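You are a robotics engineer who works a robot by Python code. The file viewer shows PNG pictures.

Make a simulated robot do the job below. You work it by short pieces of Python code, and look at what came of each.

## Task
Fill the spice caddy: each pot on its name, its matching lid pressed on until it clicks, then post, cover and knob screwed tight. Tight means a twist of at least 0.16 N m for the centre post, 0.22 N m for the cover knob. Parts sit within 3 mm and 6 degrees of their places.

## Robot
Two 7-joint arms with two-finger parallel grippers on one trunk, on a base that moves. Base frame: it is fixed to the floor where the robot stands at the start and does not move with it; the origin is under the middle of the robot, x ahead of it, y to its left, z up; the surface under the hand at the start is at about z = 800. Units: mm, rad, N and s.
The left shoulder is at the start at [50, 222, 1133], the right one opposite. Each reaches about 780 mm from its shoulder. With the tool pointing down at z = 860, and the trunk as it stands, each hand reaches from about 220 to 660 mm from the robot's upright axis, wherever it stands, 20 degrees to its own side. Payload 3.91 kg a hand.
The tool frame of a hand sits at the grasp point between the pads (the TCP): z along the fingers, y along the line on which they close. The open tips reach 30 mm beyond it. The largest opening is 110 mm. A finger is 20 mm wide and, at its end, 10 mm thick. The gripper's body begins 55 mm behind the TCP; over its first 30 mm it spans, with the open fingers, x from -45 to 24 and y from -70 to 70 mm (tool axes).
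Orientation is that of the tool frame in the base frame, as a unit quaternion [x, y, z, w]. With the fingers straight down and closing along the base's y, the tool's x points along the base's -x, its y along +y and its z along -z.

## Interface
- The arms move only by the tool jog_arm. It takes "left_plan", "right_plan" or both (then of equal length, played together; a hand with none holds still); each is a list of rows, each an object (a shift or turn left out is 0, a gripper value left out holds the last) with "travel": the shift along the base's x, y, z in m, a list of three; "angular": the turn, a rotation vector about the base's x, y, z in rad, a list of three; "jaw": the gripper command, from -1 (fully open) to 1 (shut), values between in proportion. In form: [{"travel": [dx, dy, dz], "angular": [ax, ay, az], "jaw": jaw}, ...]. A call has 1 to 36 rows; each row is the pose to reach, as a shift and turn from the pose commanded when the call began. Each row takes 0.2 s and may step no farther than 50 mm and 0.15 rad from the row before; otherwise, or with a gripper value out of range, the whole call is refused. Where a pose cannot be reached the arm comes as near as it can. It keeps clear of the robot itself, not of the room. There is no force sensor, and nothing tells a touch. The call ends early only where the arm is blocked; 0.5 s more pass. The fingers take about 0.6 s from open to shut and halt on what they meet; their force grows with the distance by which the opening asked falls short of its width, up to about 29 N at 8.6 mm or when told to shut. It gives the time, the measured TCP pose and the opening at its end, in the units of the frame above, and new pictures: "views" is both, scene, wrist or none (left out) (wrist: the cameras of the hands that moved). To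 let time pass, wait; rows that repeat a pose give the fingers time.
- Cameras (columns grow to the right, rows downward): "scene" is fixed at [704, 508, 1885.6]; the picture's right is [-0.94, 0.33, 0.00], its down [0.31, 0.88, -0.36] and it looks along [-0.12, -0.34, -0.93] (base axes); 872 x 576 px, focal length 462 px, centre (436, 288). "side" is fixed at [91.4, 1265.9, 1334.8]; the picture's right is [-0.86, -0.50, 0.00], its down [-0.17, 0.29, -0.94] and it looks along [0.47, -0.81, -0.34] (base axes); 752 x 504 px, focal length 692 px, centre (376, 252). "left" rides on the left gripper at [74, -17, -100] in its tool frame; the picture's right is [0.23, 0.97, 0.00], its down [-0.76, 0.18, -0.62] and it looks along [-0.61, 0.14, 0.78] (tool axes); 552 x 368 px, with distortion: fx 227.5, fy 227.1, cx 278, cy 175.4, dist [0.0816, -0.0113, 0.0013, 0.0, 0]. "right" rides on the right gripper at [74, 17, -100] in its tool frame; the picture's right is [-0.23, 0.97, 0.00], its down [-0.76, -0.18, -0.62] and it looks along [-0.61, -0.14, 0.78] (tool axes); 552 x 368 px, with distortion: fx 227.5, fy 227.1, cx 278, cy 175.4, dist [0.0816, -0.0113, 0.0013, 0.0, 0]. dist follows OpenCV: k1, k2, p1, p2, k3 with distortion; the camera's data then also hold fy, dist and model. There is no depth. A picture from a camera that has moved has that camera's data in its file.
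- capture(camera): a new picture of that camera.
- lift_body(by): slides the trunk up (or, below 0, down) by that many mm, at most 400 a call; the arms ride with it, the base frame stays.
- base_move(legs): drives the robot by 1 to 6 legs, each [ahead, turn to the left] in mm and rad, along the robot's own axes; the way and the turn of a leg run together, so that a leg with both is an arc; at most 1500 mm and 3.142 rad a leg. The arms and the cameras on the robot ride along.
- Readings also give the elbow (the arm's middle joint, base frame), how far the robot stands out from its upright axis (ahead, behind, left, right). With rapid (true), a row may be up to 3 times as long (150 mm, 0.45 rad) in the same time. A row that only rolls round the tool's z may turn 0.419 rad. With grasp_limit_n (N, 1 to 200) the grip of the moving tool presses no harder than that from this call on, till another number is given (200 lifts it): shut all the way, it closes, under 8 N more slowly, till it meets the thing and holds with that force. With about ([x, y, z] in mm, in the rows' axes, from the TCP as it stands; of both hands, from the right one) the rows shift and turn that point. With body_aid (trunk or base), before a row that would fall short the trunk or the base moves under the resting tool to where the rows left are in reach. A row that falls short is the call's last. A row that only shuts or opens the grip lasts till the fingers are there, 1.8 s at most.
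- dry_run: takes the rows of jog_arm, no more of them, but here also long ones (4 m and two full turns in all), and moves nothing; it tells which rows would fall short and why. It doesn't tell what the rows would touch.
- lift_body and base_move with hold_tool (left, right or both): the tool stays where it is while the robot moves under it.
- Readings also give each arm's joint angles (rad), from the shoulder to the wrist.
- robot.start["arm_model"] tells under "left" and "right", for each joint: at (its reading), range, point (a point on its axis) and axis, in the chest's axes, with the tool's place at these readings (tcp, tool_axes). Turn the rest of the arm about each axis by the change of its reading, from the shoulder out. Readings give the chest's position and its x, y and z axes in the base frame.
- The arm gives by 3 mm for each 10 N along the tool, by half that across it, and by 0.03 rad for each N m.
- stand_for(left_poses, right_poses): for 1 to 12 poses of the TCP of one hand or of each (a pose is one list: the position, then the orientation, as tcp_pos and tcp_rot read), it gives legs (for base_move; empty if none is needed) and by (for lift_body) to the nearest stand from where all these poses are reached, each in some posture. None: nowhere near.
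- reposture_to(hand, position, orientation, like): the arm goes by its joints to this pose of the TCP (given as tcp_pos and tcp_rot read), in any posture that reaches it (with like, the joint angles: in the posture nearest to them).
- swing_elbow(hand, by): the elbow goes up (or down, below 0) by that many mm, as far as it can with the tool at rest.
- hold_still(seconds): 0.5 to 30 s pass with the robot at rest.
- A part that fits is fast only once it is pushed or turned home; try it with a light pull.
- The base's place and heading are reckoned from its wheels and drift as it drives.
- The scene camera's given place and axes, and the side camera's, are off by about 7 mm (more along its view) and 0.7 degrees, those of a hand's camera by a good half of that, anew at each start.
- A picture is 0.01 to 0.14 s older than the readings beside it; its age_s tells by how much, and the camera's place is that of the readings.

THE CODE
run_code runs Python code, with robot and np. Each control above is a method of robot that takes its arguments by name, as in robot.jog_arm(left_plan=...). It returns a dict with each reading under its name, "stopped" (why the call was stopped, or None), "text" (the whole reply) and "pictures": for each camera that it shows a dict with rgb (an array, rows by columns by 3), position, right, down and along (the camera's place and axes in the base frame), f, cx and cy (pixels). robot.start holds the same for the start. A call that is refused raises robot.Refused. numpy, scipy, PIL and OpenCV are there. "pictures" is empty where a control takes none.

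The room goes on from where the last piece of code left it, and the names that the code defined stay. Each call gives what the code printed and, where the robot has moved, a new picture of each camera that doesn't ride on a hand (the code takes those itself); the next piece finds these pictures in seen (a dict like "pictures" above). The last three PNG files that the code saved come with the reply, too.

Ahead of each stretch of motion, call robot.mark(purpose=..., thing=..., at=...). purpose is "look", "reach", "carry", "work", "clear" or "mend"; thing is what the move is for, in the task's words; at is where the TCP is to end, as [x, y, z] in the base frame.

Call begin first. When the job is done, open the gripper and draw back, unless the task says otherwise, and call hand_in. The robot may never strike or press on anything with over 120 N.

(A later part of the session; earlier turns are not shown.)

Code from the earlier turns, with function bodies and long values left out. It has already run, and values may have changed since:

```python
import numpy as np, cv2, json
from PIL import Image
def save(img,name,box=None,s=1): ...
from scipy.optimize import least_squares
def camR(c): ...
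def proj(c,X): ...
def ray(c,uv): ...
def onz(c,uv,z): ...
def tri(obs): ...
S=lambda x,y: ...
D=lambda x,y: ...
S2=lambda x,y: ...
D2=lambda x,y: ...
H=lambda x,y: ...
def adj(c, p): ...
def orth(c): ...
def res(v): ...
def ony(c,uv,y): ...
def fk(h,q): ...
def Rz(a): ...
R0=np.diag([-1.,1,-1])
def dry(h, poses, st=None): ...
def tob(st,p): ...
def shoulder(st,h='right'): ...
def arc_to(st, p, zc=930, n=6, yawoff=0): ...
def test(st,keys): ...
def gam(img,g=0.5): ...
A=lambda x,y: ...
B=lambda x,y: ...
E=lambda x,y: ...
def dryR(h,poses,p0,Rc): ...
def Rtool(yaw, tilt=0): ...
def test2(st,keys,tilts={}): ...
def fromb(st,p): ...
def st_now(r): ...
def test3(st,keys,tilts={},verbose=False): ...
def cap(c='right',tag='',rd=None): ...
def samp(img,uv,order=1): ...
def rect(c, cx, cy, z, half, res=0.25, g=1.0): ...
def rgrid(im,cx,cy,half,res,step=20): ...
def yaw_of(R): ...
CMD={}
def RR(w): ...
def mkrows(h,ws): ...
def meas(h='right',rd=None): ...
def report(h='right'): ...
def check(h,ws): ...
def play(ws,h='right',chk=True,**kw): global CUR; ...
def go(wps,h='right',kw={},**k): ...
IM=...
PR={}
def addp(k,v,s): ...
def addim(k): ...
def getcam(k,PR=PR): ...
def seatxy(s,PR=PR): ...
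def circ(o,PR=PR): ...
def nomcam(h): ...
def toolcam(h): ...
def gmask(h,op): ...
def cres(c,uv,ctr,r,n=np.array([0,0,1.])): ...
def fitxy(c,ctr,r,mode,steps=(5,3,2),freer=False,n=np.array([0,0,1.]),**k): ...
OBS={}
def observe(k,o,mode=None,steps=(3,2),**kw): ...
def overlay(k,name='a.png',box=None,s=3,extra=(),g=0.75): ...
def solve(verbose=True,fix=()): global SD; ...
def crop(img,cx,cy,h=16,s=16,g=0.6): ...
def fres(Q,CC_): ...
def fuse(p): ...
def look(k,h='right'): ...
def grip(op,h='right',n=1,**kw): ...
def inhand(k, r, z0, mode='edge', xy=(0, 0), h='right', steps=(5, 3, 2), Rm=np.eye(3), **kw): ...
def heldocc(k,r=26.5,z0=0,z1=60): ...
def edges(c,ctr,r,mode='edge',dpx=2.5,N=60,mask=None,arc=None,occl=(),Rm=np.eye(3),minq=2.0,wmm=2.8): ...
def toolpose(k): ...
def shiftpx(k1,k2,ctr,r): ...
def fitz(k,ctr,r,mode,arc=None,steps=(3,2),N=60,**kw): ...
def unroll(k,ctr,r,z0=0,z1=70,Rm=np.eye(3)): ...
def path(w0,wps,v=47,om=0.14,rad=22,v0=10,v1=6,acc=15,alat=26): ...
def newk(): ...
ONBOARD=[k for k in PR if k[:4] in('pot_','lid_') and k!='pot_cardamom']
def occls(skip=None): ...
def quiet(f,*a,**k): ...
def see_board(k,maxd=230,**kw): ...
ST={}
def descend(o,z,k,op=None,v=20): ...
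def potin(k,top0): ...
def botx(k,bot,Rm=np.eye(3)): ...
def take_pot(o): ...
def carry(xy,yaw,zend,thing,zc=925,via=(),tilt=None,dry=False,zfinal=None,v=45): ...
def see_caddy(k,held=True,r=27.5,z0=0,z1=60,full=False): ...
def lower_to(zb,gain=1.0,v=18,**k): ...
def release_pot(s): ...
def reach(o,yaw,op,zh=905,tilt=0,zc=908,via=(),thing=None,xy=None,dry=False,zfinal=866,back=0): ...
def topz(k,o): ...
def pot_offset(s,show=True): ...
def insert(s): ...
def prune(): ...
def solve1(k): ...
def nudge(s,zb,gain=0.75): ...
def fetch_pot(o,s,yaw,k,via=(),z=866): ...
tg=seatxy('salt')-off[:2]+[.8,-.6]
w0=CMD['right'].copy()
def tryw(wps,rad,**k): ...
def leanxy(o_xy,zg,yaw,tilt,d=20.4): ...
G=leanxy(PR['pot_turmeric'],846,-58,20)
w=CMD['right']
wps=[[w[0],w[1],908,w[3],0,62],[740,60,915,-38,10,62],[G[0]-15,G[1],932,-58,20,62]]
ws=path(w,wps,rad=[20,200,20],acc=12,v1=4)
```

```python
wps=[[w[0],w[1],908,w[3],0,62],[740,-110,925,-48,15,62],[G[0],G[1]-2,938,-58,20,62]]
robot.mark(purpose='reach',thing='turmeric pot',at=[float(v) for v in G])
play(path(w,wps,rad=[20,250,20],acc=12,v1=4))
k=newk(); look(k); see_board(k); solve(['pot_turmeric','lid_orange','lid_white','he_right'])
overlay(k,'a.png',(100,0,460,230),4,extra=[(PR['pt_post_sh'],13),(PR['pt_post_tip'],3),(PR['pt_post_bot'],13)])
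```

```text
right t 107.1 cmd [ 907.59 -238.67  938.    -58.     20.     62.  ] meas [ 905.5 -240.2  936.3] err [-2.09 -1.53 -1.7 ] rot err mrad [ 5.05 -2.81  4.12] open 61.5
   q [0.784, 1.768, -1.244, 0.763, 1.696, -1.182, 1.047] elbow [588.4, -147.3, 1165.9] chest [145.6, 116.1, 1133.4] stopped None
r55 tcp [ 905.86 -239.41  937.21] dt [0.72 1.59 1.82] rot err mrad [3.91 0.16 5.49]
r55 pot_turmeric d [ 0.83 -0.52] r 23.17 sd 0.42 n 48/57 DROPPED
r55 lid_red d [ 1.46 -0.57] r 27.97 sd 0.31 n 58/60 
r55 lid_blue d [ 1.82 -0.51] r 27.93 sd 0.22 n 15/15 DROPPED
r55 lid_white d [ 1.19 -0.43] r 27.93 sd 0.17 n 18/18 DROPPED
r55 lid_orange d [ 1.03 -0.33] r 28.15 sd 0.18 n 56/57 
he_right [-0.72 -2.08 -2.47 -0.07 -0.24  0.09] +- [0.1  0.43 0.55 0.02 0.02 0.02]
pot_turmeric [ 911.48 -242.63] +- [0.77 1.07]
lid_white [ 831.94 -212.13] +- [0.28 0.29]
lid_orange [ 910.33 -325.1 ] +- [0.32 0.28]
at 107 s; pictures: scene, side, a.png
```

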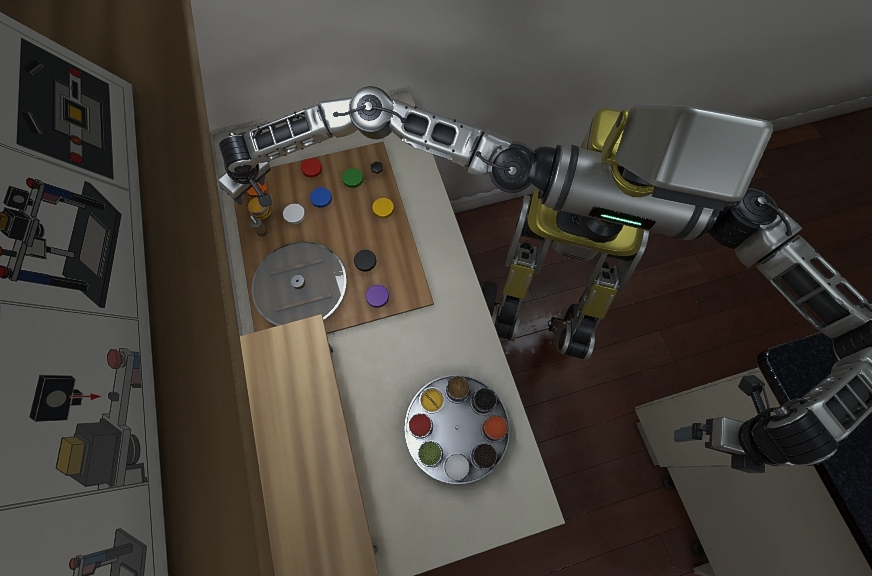

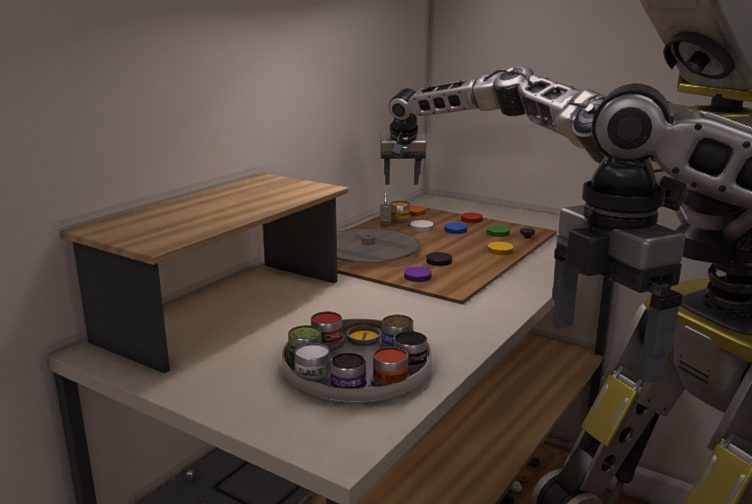

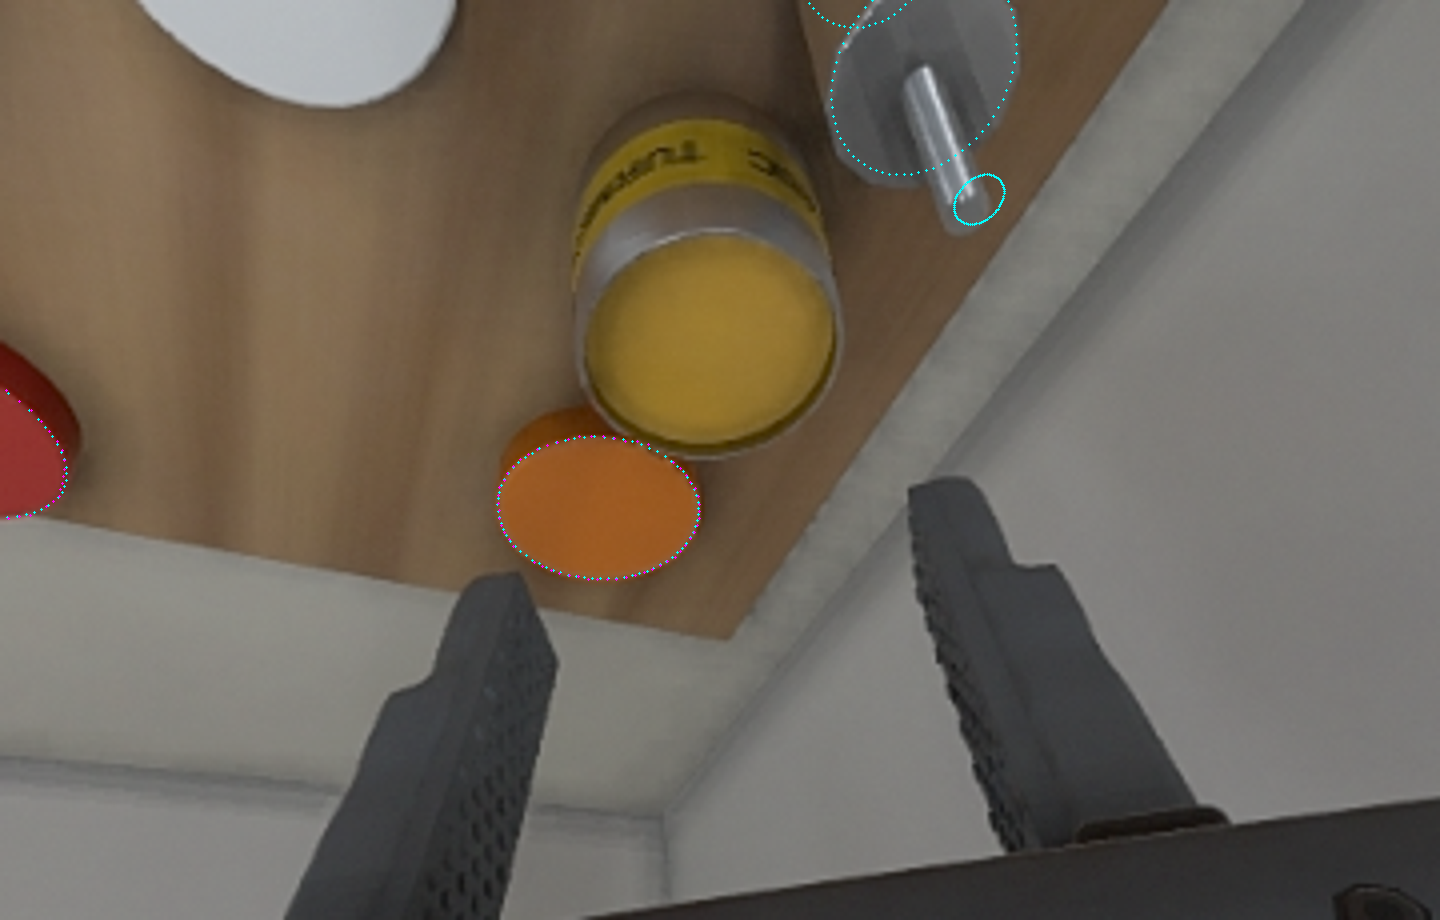

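```python
c=getcam(k); x,y=PR['pot_turmeric']
def ring(im,cx,cy,half,res,ctr,r,col=(0,255,255)):
    for a in np.linspace(0,2*np.pi,60):
        cv2.circle(im,(int(round((cy+half-ctr[1]-r*np.sin(a))/res-.5)),int(round((cx+half-ctr[0]-r*np.cos(a))/res-.5))),1,col,-1)
    return im
f=fitxy(c,circ('pot_turmeric')[0],25.1,'ridge',steps=(2,1.2),wmm=1.2); print(f['ctr'],f['r'],f['sd'],f['n'])
a=ring(rgrid(rect(c,x,y,PR['pgeo'][0],32,.08,.7),x,y,32,.08,5),x,y,32,.08,f['ctr'],25.1)
b=rgrid(rect(c,925,-190,861,32,.08,.7),925,-190,32,.08,5)
save(np.hstack([a,b]),'a.png')
```

```text
[ 912.37 -244.69  855.7 ] 25.17352064278699 0.2820349275401863 46
at 107 s; pictures: a.png
```

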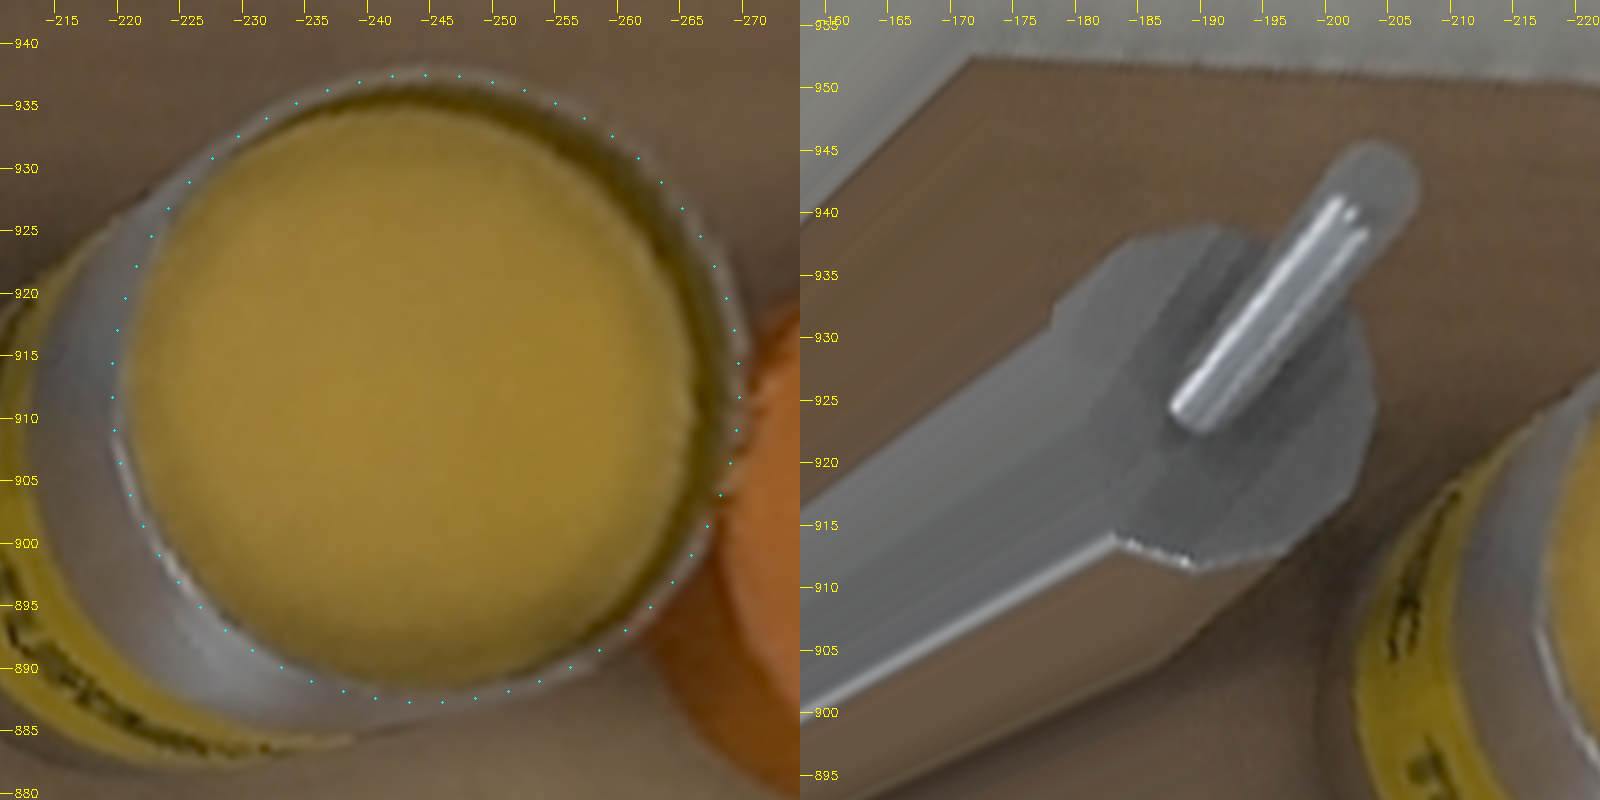

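```python
pxy=f['ctr'][:2].copy(); G=leanxy(pxy,846,-58,20); t,Rt=toolpose(k); err=t-CMD['right'][:3]; print(err)
w=np.r_[G-0.6*err*[1,1,.8],-58,20,60]; mid=w.copy(); mid[2]=915
robot.mark(purpose='reach',thing='turmeric pot',at=[float(v) for v in G])
go([mid,w],v=20,rad=8)
k=newk(); look(k); see_board(k); OBS.pop((k,'pot_turmeric'),None); solve1(k); t,Rt=toolpose(k)
f=fitxy(getcam(k),np.r_[pxy,PR['pgeo'][0]],25.1,'ridge',steps=(3,1.5),wmm=1.2,mask=gmask('right',64)); print(f['ctr'],f['r'],f['sd'],f['n'])
print('grasp point in tool',Rt.T@(np.r_[f['ctr'][:2],846]-t))
overlay(k,'a.png',(100,0,460,230),4,extra=[(f['ctr'],25.1)])
```

```text
[-2.21 -0.75 -0.91]
right t 108.5 cmd [ 910.   -238.32  865.61  -58.     20.     60.  ] meas [ 909.9 -238.2  866.7] err [-0.1   0.12  1.09] rot err mrad [ 1.27  1.14 -1.37] open 59.5
   q [0.737, 1.628, -1.436, 0.635, 1.869, -1.014, 1.025] elbow [605.9, -131.4, 1131.9] chest [145.7, 116.1, 1133.4] stopped None
r56 tcp [ 910.04 -238.14  866.63] dt [ 0.28  0.11 -0.15] rot err mrad [-3.22  1.65  0.96]
r56 pot_turmeric d [ 2.25 -3.32] r 25.12 sd 0.29 n 37/41 DROPPED
r56 lid_red d [-1.22 -2.37] r 28.98 sd 0.22 n 40/40 DROPPED
r56 lid_white d [ 0.53 -0.4 ] r 28.49 sd 0.24 n 37/38 DROPPED
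r56 lid_orange d [ 1.75 -3.17] r 27.94 sd 0.10 n 15/17 DROPPED
pose corr [0. 0. 0. 0. 0. 0.]
[ 913.59 -246.55  855.7 ] 25.84585517322837 0.4600443114547657 41
grasp point in tool [-1.36 -1.39 22.47]
at 109 s; pictures: scene, side, a.png
```

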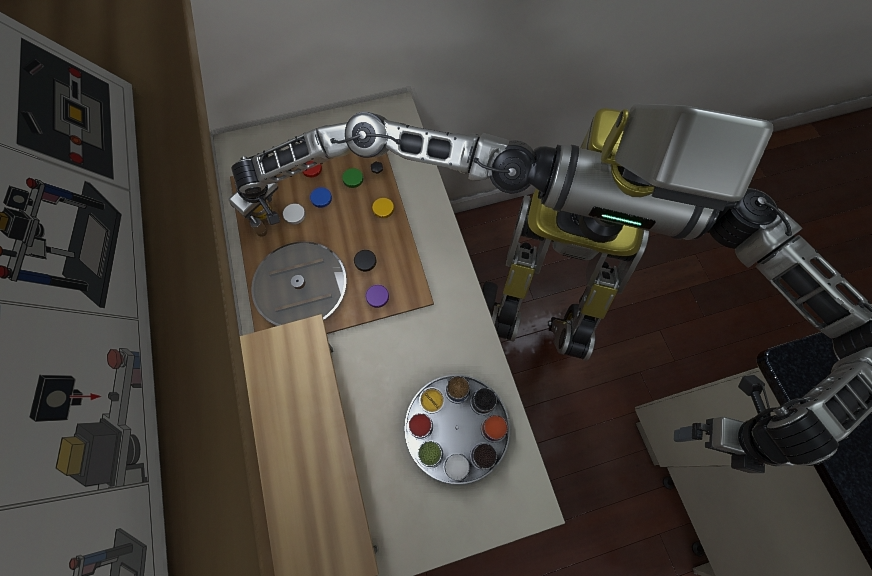

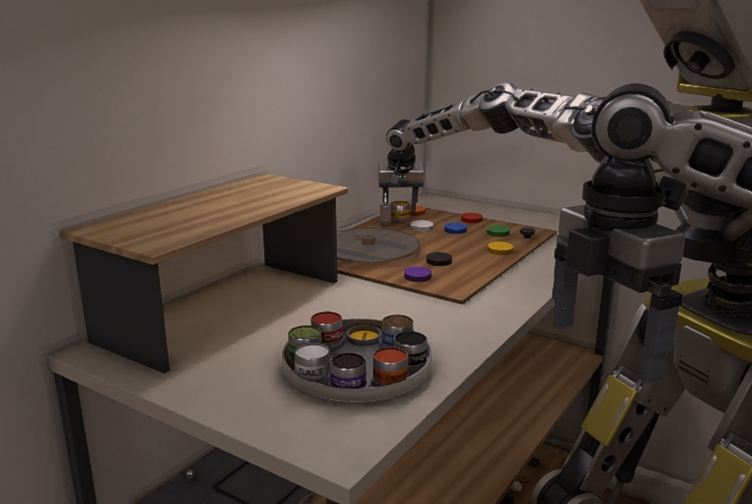

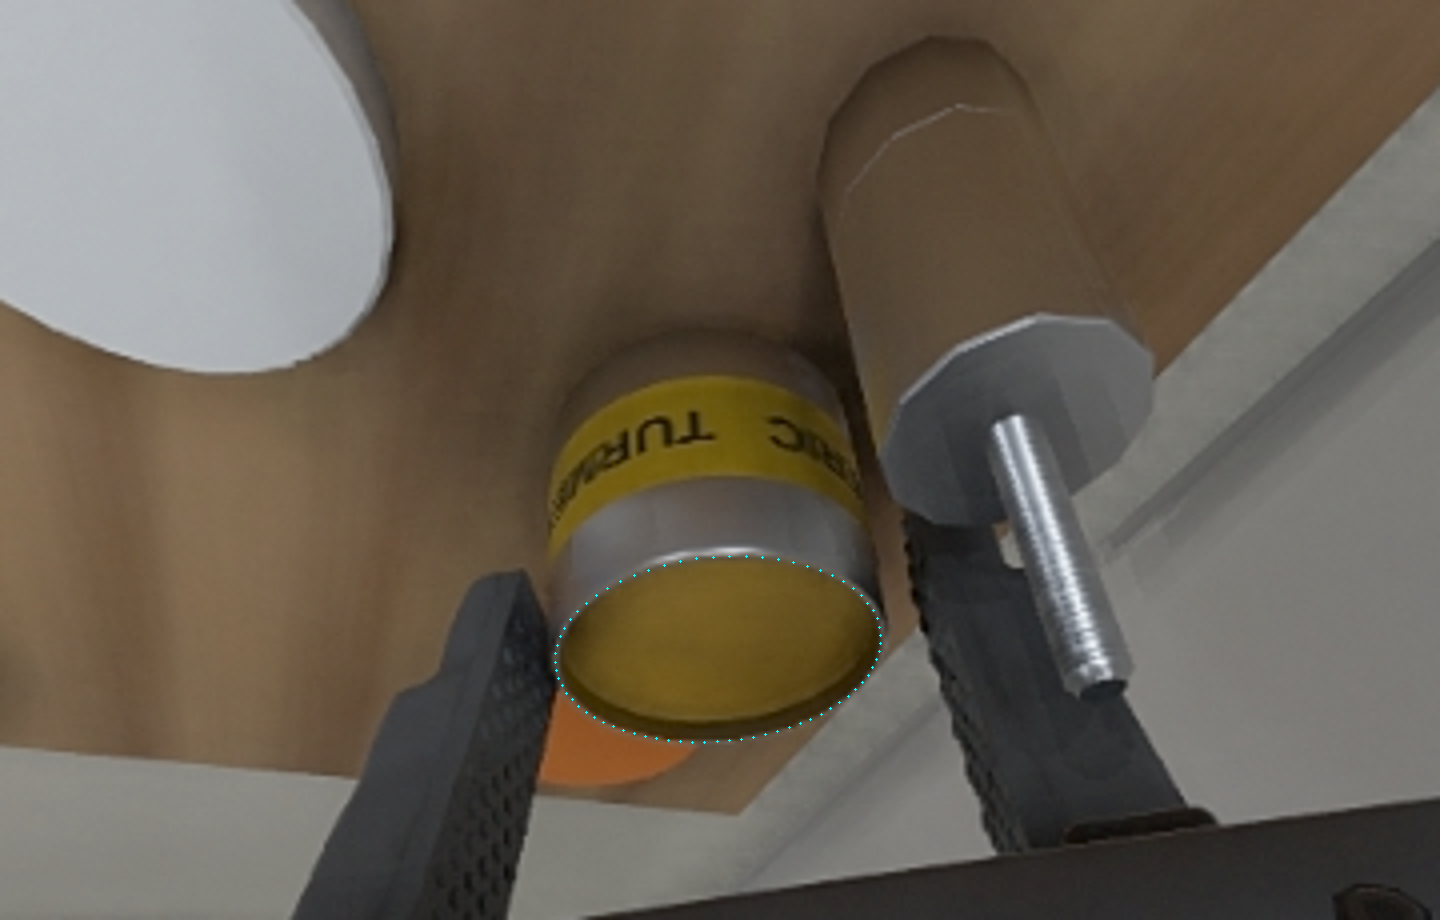

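```python
def potin(k,top0):
    Rm=ST.get('Rm',np.eye(3)); c=dict(toolcam('right'),rgb=IM[k]['rgb']); m=gmask('right',IM[k]['op']); ctr=np.array(top0,float)
    for d in(3,2,1.5):
        uv=edges(c,ctr,25.15,'ridge',dpx=d,N=90,mask=m,Rm=Rm,wmm=1.2,minq=1.0)
        s=least_squares(lambda v:np.r_[cres(c,uv,v,25.15,Rm[:,2]),(v[2]-top0[2])*.5],ctr,loss='cauchy',f_scale=.4); ctr=s.x
    e=s.fun[:-1]; print(k,'in hand',ctr,'sd %.2f n %d/%d'%(np.sqrt(np.mean(e[abs(e)<1]**2)),(abs(e)<1).sum(),len(e))); return ctr
def heldocc(k,r=26.5,z0=0,z1=60):
    t=IM[k]['tcp']+IM[k]['Rt']@ST['top']; return [(t,r,t[2]-ST.get('h',46),t[2]+2)]
grip(36); ONBOARD.remove('pot_turmeric'); k=newk(); look(k); t,Rt=toolpose(k)
Rm=Rt.T@Rz(np.radians(-58))@R0; ST.update(Rm=Rm,tilt=20)
top=potin(k,Rt.T@(np.r_[pxy,PR['pgeo'][0]+1.5]-t)); ST.update(k0=k,top=top,Rg=Rt,bot=top+Rt.T@[0,0,-44]); print(ST['bot'],botx(k,ST['bot'],Rm))
w=CMD['right'].copy(); we=np.r_[0,0,0,24,20,36]; off=RR(we)@ST['bot']; we[:3]=np.r_[seatxy('turmeric')+[.8,-.6],868]-off; print(we)
robot.mark(purpose='carry',thing='turmeric pot',at=[float(we[0]),float(we[1]),861.])
ws=path(w,[[w[0],w[1],943,-58,20,36],[730,-90,940,-30,20,36],we],rad=[12,250,20],acc=12,v1=4,v=45); play(ws)
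pot_offset('turmeric')
```

```text
right t 109.1 cmd [ 910.   -238.32  865.61  -58.     20.     36.  ] meas [ 909.8 -238.1  866.7] err [-0.2   0.22  1.09] rot err mrad [ 1.27  1.14 -1.37] open 50.9
   q [0.737, 1.628, -1.436, 0.635, 1.869, -1.012, 1.026] elbow [605.9, -131.4, 1131.9] chest [145.6, 116.1, 1133.4] stopped None
r57 tcp [ 909.96 -237.98  866.62] dt [ 0.32  0.24 -0.16] rot err mrad [-3.04  1.49  1.27]
r57 in hand [-2.15  0.37  8.99] sd 0.35 n 46/48
[12.97  0.5  50.31] (np.float64(-0.65), 0.1, 27)
[638 366 919  24  20  36]
right t 113.9 cmd [638. 366. 919.  24.  20.  36.] meas [635.8 366.4 919.1] err [-2.2  0.4  0.1] rot err mrad [-0.2  -0.44  0.55] open 50.9
   q [1.011, 0.846, -0.96, 1.876, 0.915, -1.772, 1.351] elbow [635.3, 66.3, 1030.3] chest [144.7, 116.1, 1131.5] stopped None
r58 tcp [636.36 366.89 919.65] dt [1.12 0.98 1.11] rot err mrad [-2.27 -2.53  1.43]
r58 seat_turmeric d [0.01 0.1 ] r 28.03 sd 0.35 n 23/23 DROPPED
r58 in_cardamom d [0.24 1.01] r 24.50 sd 0.25 n 23/28 
r58 in_salt d [0.01 0.39] r 24.84 sd 0.26 n 55/58 
r58 in_cloves d [-0.37  0.2 ] r 24.50 sd 0.12 n 27/27 
r58 in_cumin d [ 0.07 -0.2 ] r 24.63 sd 0.36 n 25/26 
pose corr [ 0.16 -0.35  0.52  0.01 -0.06  0.07]
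r58 in hand [-1.97  0.41  8.64] sd 0.34 n 52/54
bottom edge dx (np.float64(-0.73), 0.58, 20)
bottom at [640.94 369.37 867.5 ] d [0.87 0.67] lean mrad [ 0.66 -0.1 ]
at 114 s; pictures: scene, side, a.png
```

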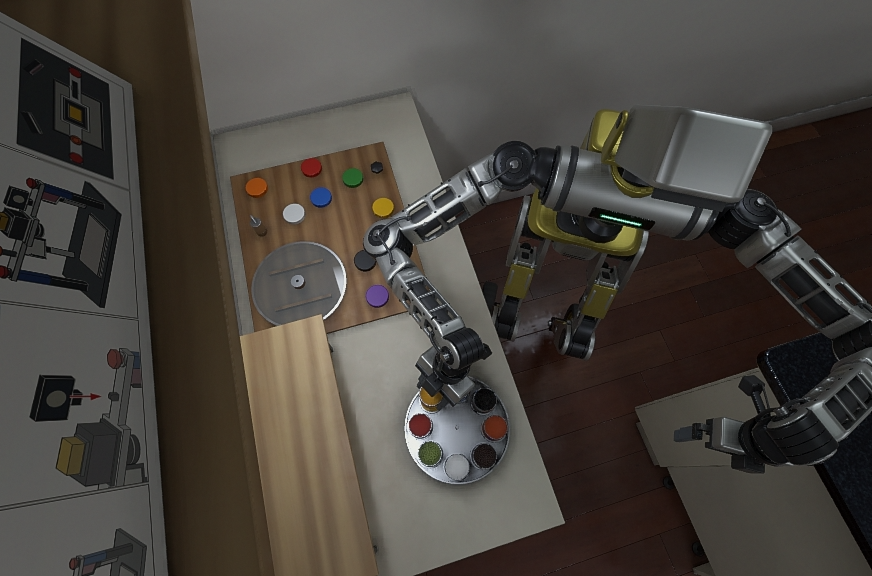

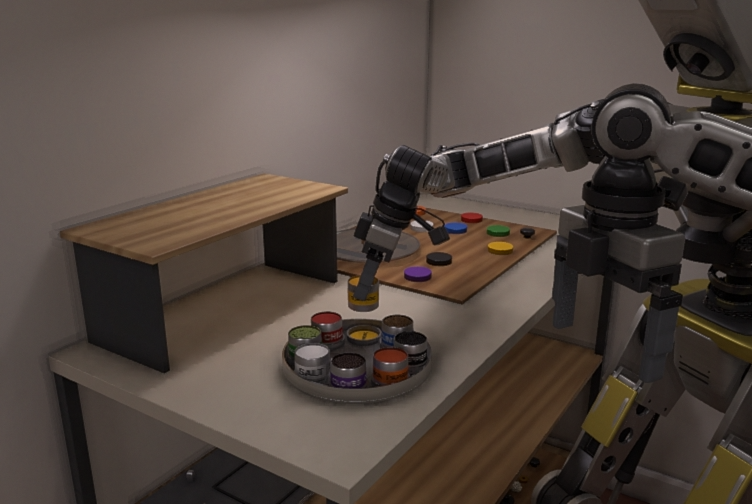

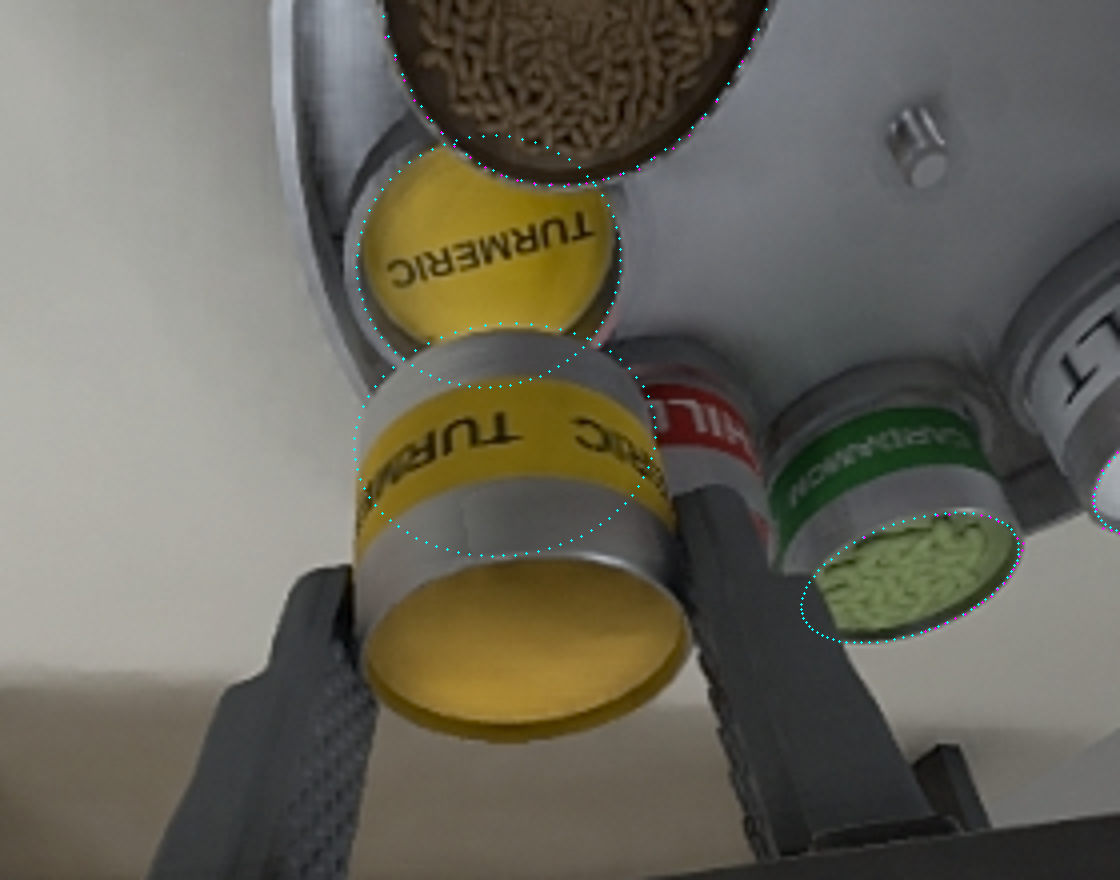

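```python
def potin(k,top0,show=False):
    Rm=ST['Rm']; c=dict(toolcam('right'),rgb=IM[k]['rgb']); m=gmask('right',IM[k]['op']); ctr=np.array(top0,float); r=PR['pgeo'][1]
    for d in(3,1.6,1.2):
        uv=np.vstack([edges(c,ctr,r,'edge',dpx=d,N=40,mask=m,Rm=Rm,arc=(-50,65)),edges(c,ctr,r,'bright',dpx=d,N=60,mask=m,Rm=Rm,arc=(85,290))])
        s=least_squares(lambda v:np.r_[cres(c,uv,v,r,Rm[:,2]),(v[2]-top0[2])*.1,(v[1]+.04)*3],ctr,loss='cauchy',f_scale=.4); ctr=s.x
    e=s.fun[:-2]; print(k,'in hand',ctr,'sd %.2f n %d/%d'%(np.sqrt(np.mean(e[abs(e)<1]**2)),(abs(e)<1).sum(),len(e)))
    if show:
        im=np.array(Image.fromarray(gam(c['rgb'],.7)).crop((225,70,335,195)).resize((880,1000),Image.BICUBIC)); a=np.linspace(0,6.28,60)
        for cc,rr in((ctr,r),(ctr+Rm@[0,0,45.5],25.5)):
            for u in (proj(c,cc+np.c_[rr*np.cos(a),rr*np.sin(a),0*a]@Rm.T)-[225,70])*8-.5: cv2.circle(im,(int(round(u[0])),int(round(u[1]))),1,(0,255,255),-1)
        for u in (uv-[225,70])*8-.5: cv2.circle(im,(int(round(u[0])),int(round(u[1]))),2,(255,0,255),-1)
        save(im,'a.png')
    return ctr
for kk in('r57','r58'):
    top=potin(kk,np.array([-3.3,0,11.]),True); b=top+ST['Rg'].T@[0,0,-44]; print(b,botx(kk,b,ST['Rm']))
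t,Rt=toolpose('r58'); print(seatxy('turmeric')-(t+Rt@b)[:2],t+Rt@b)
```

```text
r57 in hand [-3.21  0.16 10.79] sd 0.32 n 81/81
[11.92  0.28 52.11] (np.float64(0.03), 0.12, 27)
r58 in hand [-3.31  0.23 10.96] sd 0.32 n 80/81
[11.81  0.36 52.28] (np.float64(-0.07), 0.06, 30)
[-0.95  0.04] [642.75 370.   865.9 ]
at 114 s; pictures: a.png
```

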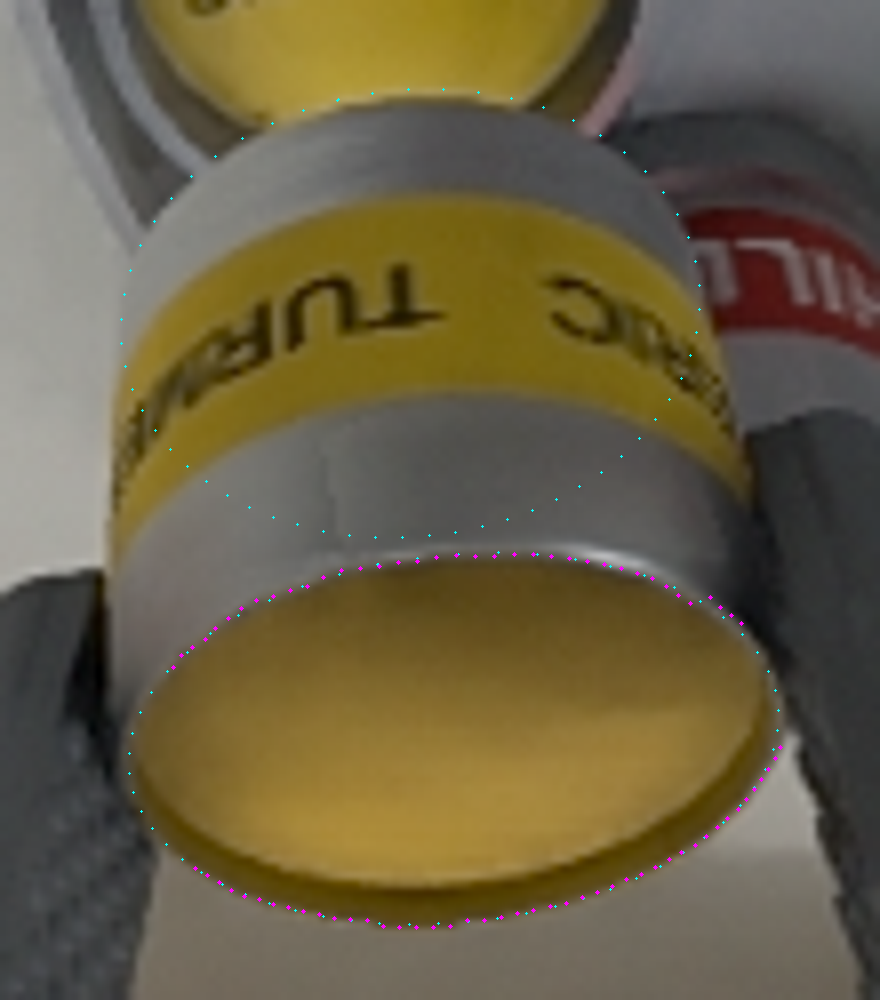

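```python
top=np.array([-3.5,0.1,11.25]); ST.update(top=top,bot=top+ST['Rg'].T@[0,0,-44]); B=t+Rt@ST['bot']; ST.update(B=B,d=seatxy('turmeric')-B[:2]); print(ST['d'])
lower_to(820.5,gain=0.8); pot_offset('turmeric')
```

```text
[-1.25  0.05]
right t 115.1 cmd [637.   366.04 873.8   24.    20.    36.  ] meas [635.3 366.2 873.4] err [-1.7   0.16 -0.4 ] rot err mrad [-1.52 -0.37 -4.05] open 50.9
   q [0.922, 0.843, -0.997, 1.847, 0.838, -1.67, 1.36] elbow [628.6, 59.3, 1011.8] chest [144.7, 116.0, 1131.5] stopped None
r59 tcp [635.42 366.46 873.67] dt [0.23 0.53 0.54] rot err mrad [ 1.78 -0.78  0.17]
r59 in_chilli d [ 1.13 -0.14] r 24.52 sd 0.24 n 18/19 DROPPED
r59 in_cardamom d [0.78 1.87] r 24.52 sd 0.25 n 25/27 
r59 in_salt d [1.25 1.93] r 25.09 sd 0.25 n 46/58 DROPPED
r59 in_cumin d [ 0.05 -0.18] r 24.78 sd 0.36 n 37/40 
pose corr [ 0.33 -0.48  0.99  0.02 -0.05  0.01]
r59 in hand [-3.25 -0.3  10.88] sd 0.26 n 76/76
bottom edge dx (np.float64(-0.57), 0.38, 17)
bottom at [642.2  369.74 819.47] d [-0.4  0.3] lean mrad [ 2.42 -3.2 ]
at 115 s; pictures: scene, side, a.png
```

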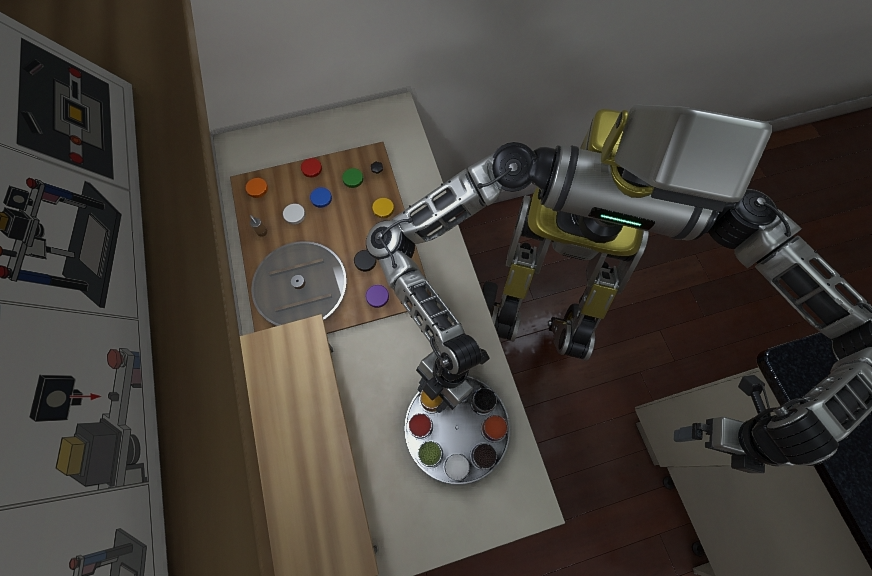

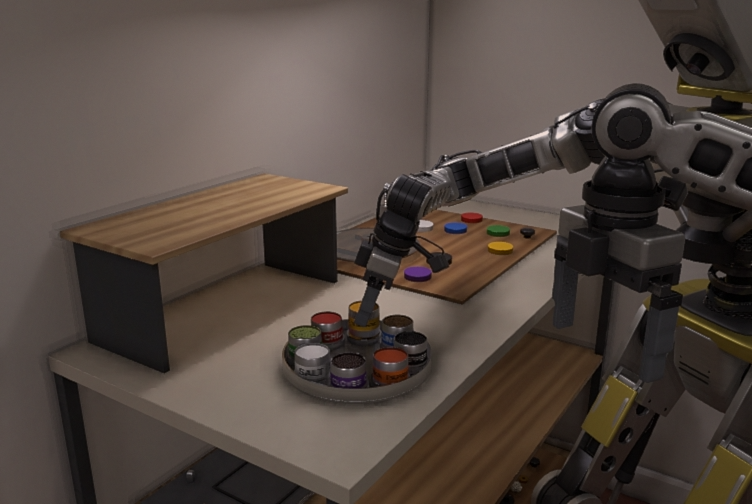

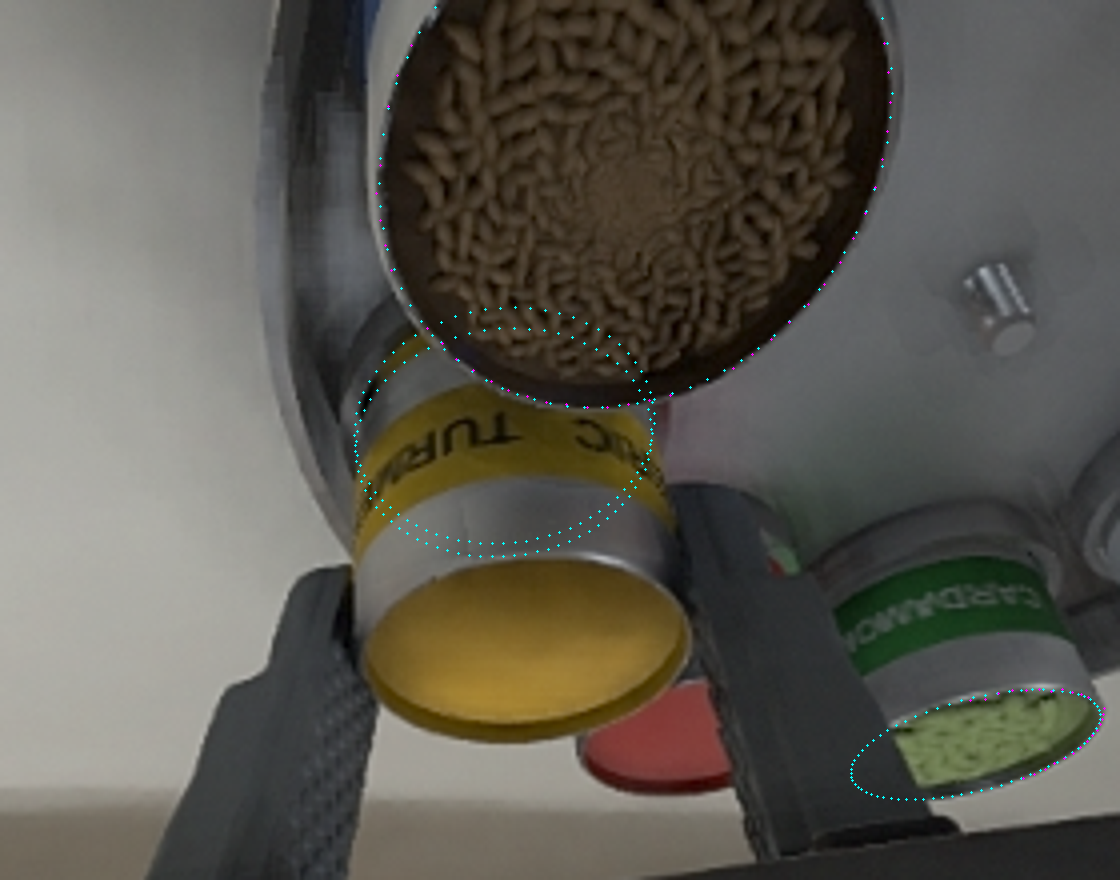

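```python
if insert('turmeric'):
    release_pot('turmeric')
    ST.clear()
    k=reach('lid_purple',24,70,zh=872,zfinal=842,zc=908,dry=True)
    for w in k: print(w)
```

```text
right t 116.2 cmd [636.6  366.33 862.04  24.    20.    36.  ] meas [634.2 367.  860.8] err [-2.4   0.67 -1.24] rot err mrad [-1.52 -0.37 -4.05] open 50.9
   q [0.901, 0.836, -1.005, 1.834, 0.817, -1.646, 1.363] elbow [628.3, 57.5, 1008.3] chest [144.7, 116.0, 1131.5] stopped None
r60 tcp [634.25 367.33 861.16] dt [0.09 0.66 0.71] rot err mrad [-0.82 -0.27  0.31]
r60 in_chilli d [-2.81 -0.98] r 24.52 sd 0.35 n 26/32 
r60 in_cardamom d [-2.8 -1.4] r 24.51 sd 0.34 n 17/18 DROPPED
r60 in_salt d [-1.68 -2.04] r 24.49 sd 0.19 n 45/51 
r60 in_cumin d [-1.33 -0.49] r 24.24 sd 0.36 n 36/43 
pose corr [ 0.07  1.09  0.16 -0.01  0.01 -0.03]
r60 in hand [-3.43 -0.41 11.18] sd 0.31 n 76/76
bottom edge dx (np.float64(0.8), 0.58, 20)
bottom at [641.4  370.27 808.67] d [ 0.4  -0.23] lean mrad [ 2.18 -0.81]
height above floor 0.7587414639016288
right t 116.8 cmd [636.6  366.33 862.04  24.    20.    62.  ] meas [634.1 367.1 860.9] err [-2.5   0.77 -1.14] rot err mrad [-1.52 -0.37 -4.05] open 61.9
   q [0.902, 0.836, -1.005, 1.834, 0.817, -1.644, 1.363] elbow [628.3, 57.5, 1008.3] chest [144.6, 116.0, 1131.5] stopped None
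r61 tcp [634.19 367.4  861.26] dt [0.18 0.6  0.71] rot err mrad [-0.41 -0.17  0.42]
r61 in_turmeric d [-1.11  0.47] r 24.95 sd 0.34 n 50/54 
r61 in_chilli d [-1.03 -0.23] r 24.56 sd 0.29 n 30/39 
r61 in_salt d [-0.3   0.05] r 24.63 sd 0.22 n 46/51 
r61 in_cumin d [-0.87 -0.43] r 24.67 sd 0.47 n 43/47 DROPPED
pose corr [-0.41  0.56  0.61  0.01  0.02 -0.05]
caddy [607.87 445.74 -65.87] +- [0.1  0.09 0.03]
cgeo [ 82.94 814.91  28.01 827.   117.  ] +- [0.05 0.49 0.02 8.   4.  ]
igeo [850.98] +- [0.49]
in_turmeric [641.   370.65] +- [0.26 0.24]
off seat [-0.78  0.62]
12 every row is in reach
[636.6  366.33 876.92  24.    20.    62.  ]
[636.9  364.71 897.65  24.    19.88  62.05]
[639.98 348.15 905.64  24.    18.7   62.52]
[644.48 323.92 902.56  24.    16.98  63.21]
[650.94 289.2  898.11  24.    14.5   64.2 ]
[658.91 246.31 892.61  24.    11.45  65.42]
[666.99 202.84 887.03  24.     8.35  66.66]
[674.28 163.61 882.    24.     5.56  67.78]
[680.11 132.28 877.98  24.     3.32  68.67]
[684.46 108.85 874.98  24.     1.65  69.34]
[687.35  93.31 872.98  24.     0.55  69.78]
[688.78  85.64 872.    24.     0.    70.  ]
at 117 s; pictures: scene, side, a.png
```

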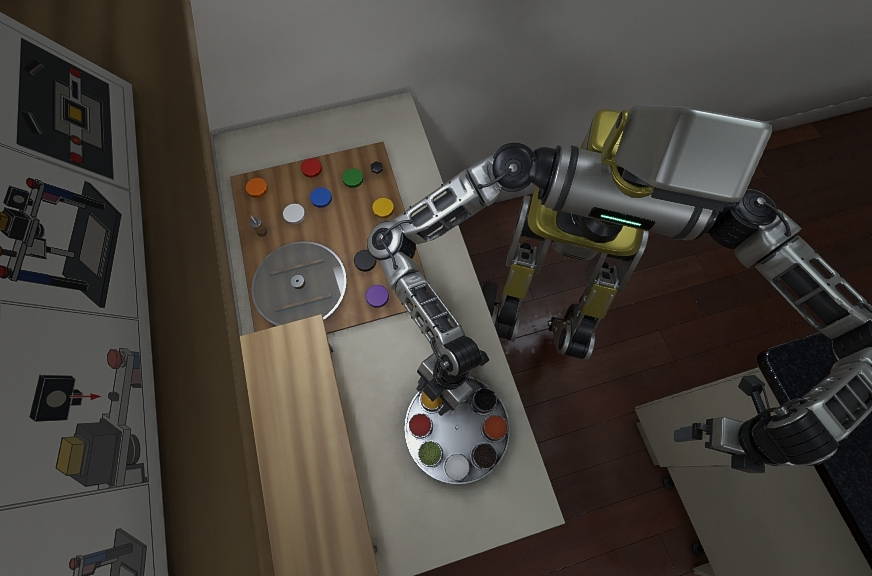

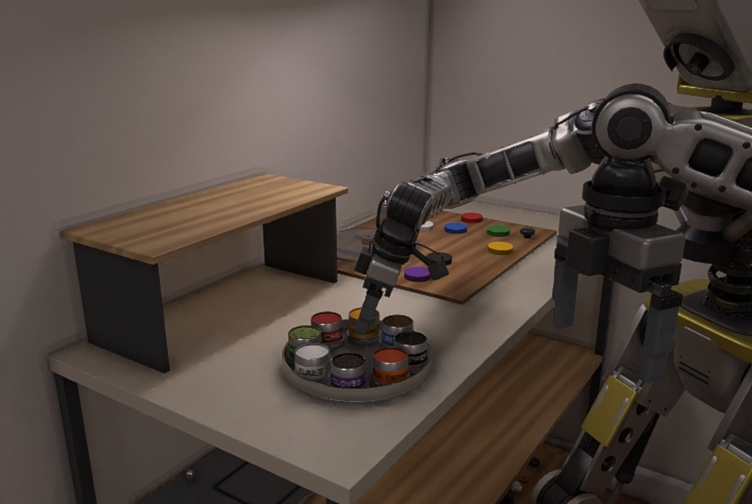

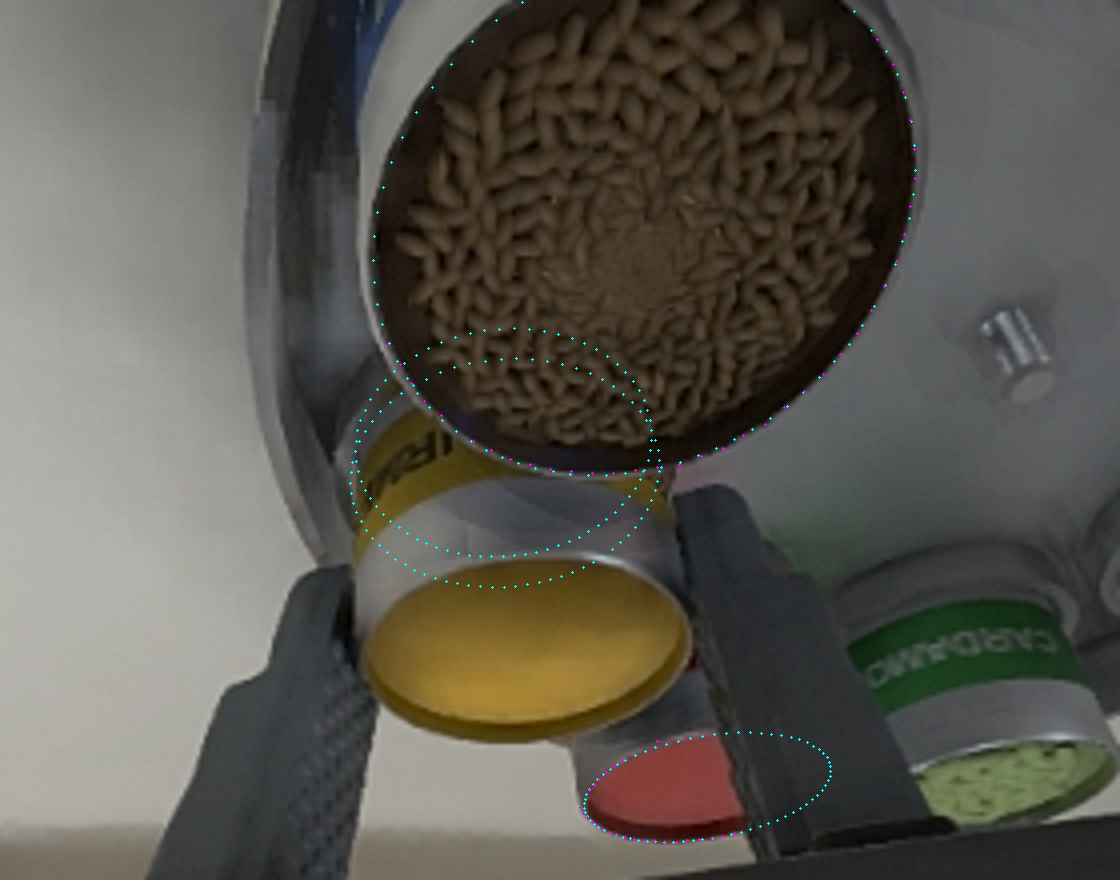

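```python
k=reach('lid_purple',24,70,zh=872,zfinal=842,zc=908,thing='purple lid (cloves)')
print(PR['lgeo'],PR['pgeo'],PR['igeo'])
c=getcam(k); x,y=PR['lid_purple']
save(ring(rgrid(rect(c,x,y,PR['lgeo'][0],36,.08,.7),x,y,36,.08,5),x,y,36,.08,(x,y),PR['lgeo'][1]),'a.png')
overlay('side0','c.png',(398,260,440,287),24,extra=[(np.r_[x,y,z],28.2) for z in(PR['lgeo'][0]-1,809.5)])
```

```text
right t 119.8 cmd [688.78  85.64 872.    24.     0.    70.  ] meas [689.   85.9 873. ] err [0.22 0.26 1.  ] rot err mrad [ 1.25 -5.87  2.19] open 69.8
   q [0.599, 1.836, -1.023, 2.035, 1.588, -1.11, 0.817] elbow [583.6, -151.1, 1189.3] chest [145.1, 117.0, 1133.4] stopped None
r62 tcp [688.66  86.55 872.92] dt [-0.69  1.3  -0.16] rot err mrad [ 1.7  -5.6   4.36]
r62 lid_black d [ 0.95 -0.41] r 27.73 sd 0.29 n 50/57 
r62 lid_purple d [0.14 0.49] r 28.37 sd 0.23 n 50/59 
part in tool frame [ 0.53 -0.48 50.62] seen
[821.65  27.92] [854.8   24.53] [851.02]
at 120 s; pictures: scene, side, b.png, a.png, c.png
```

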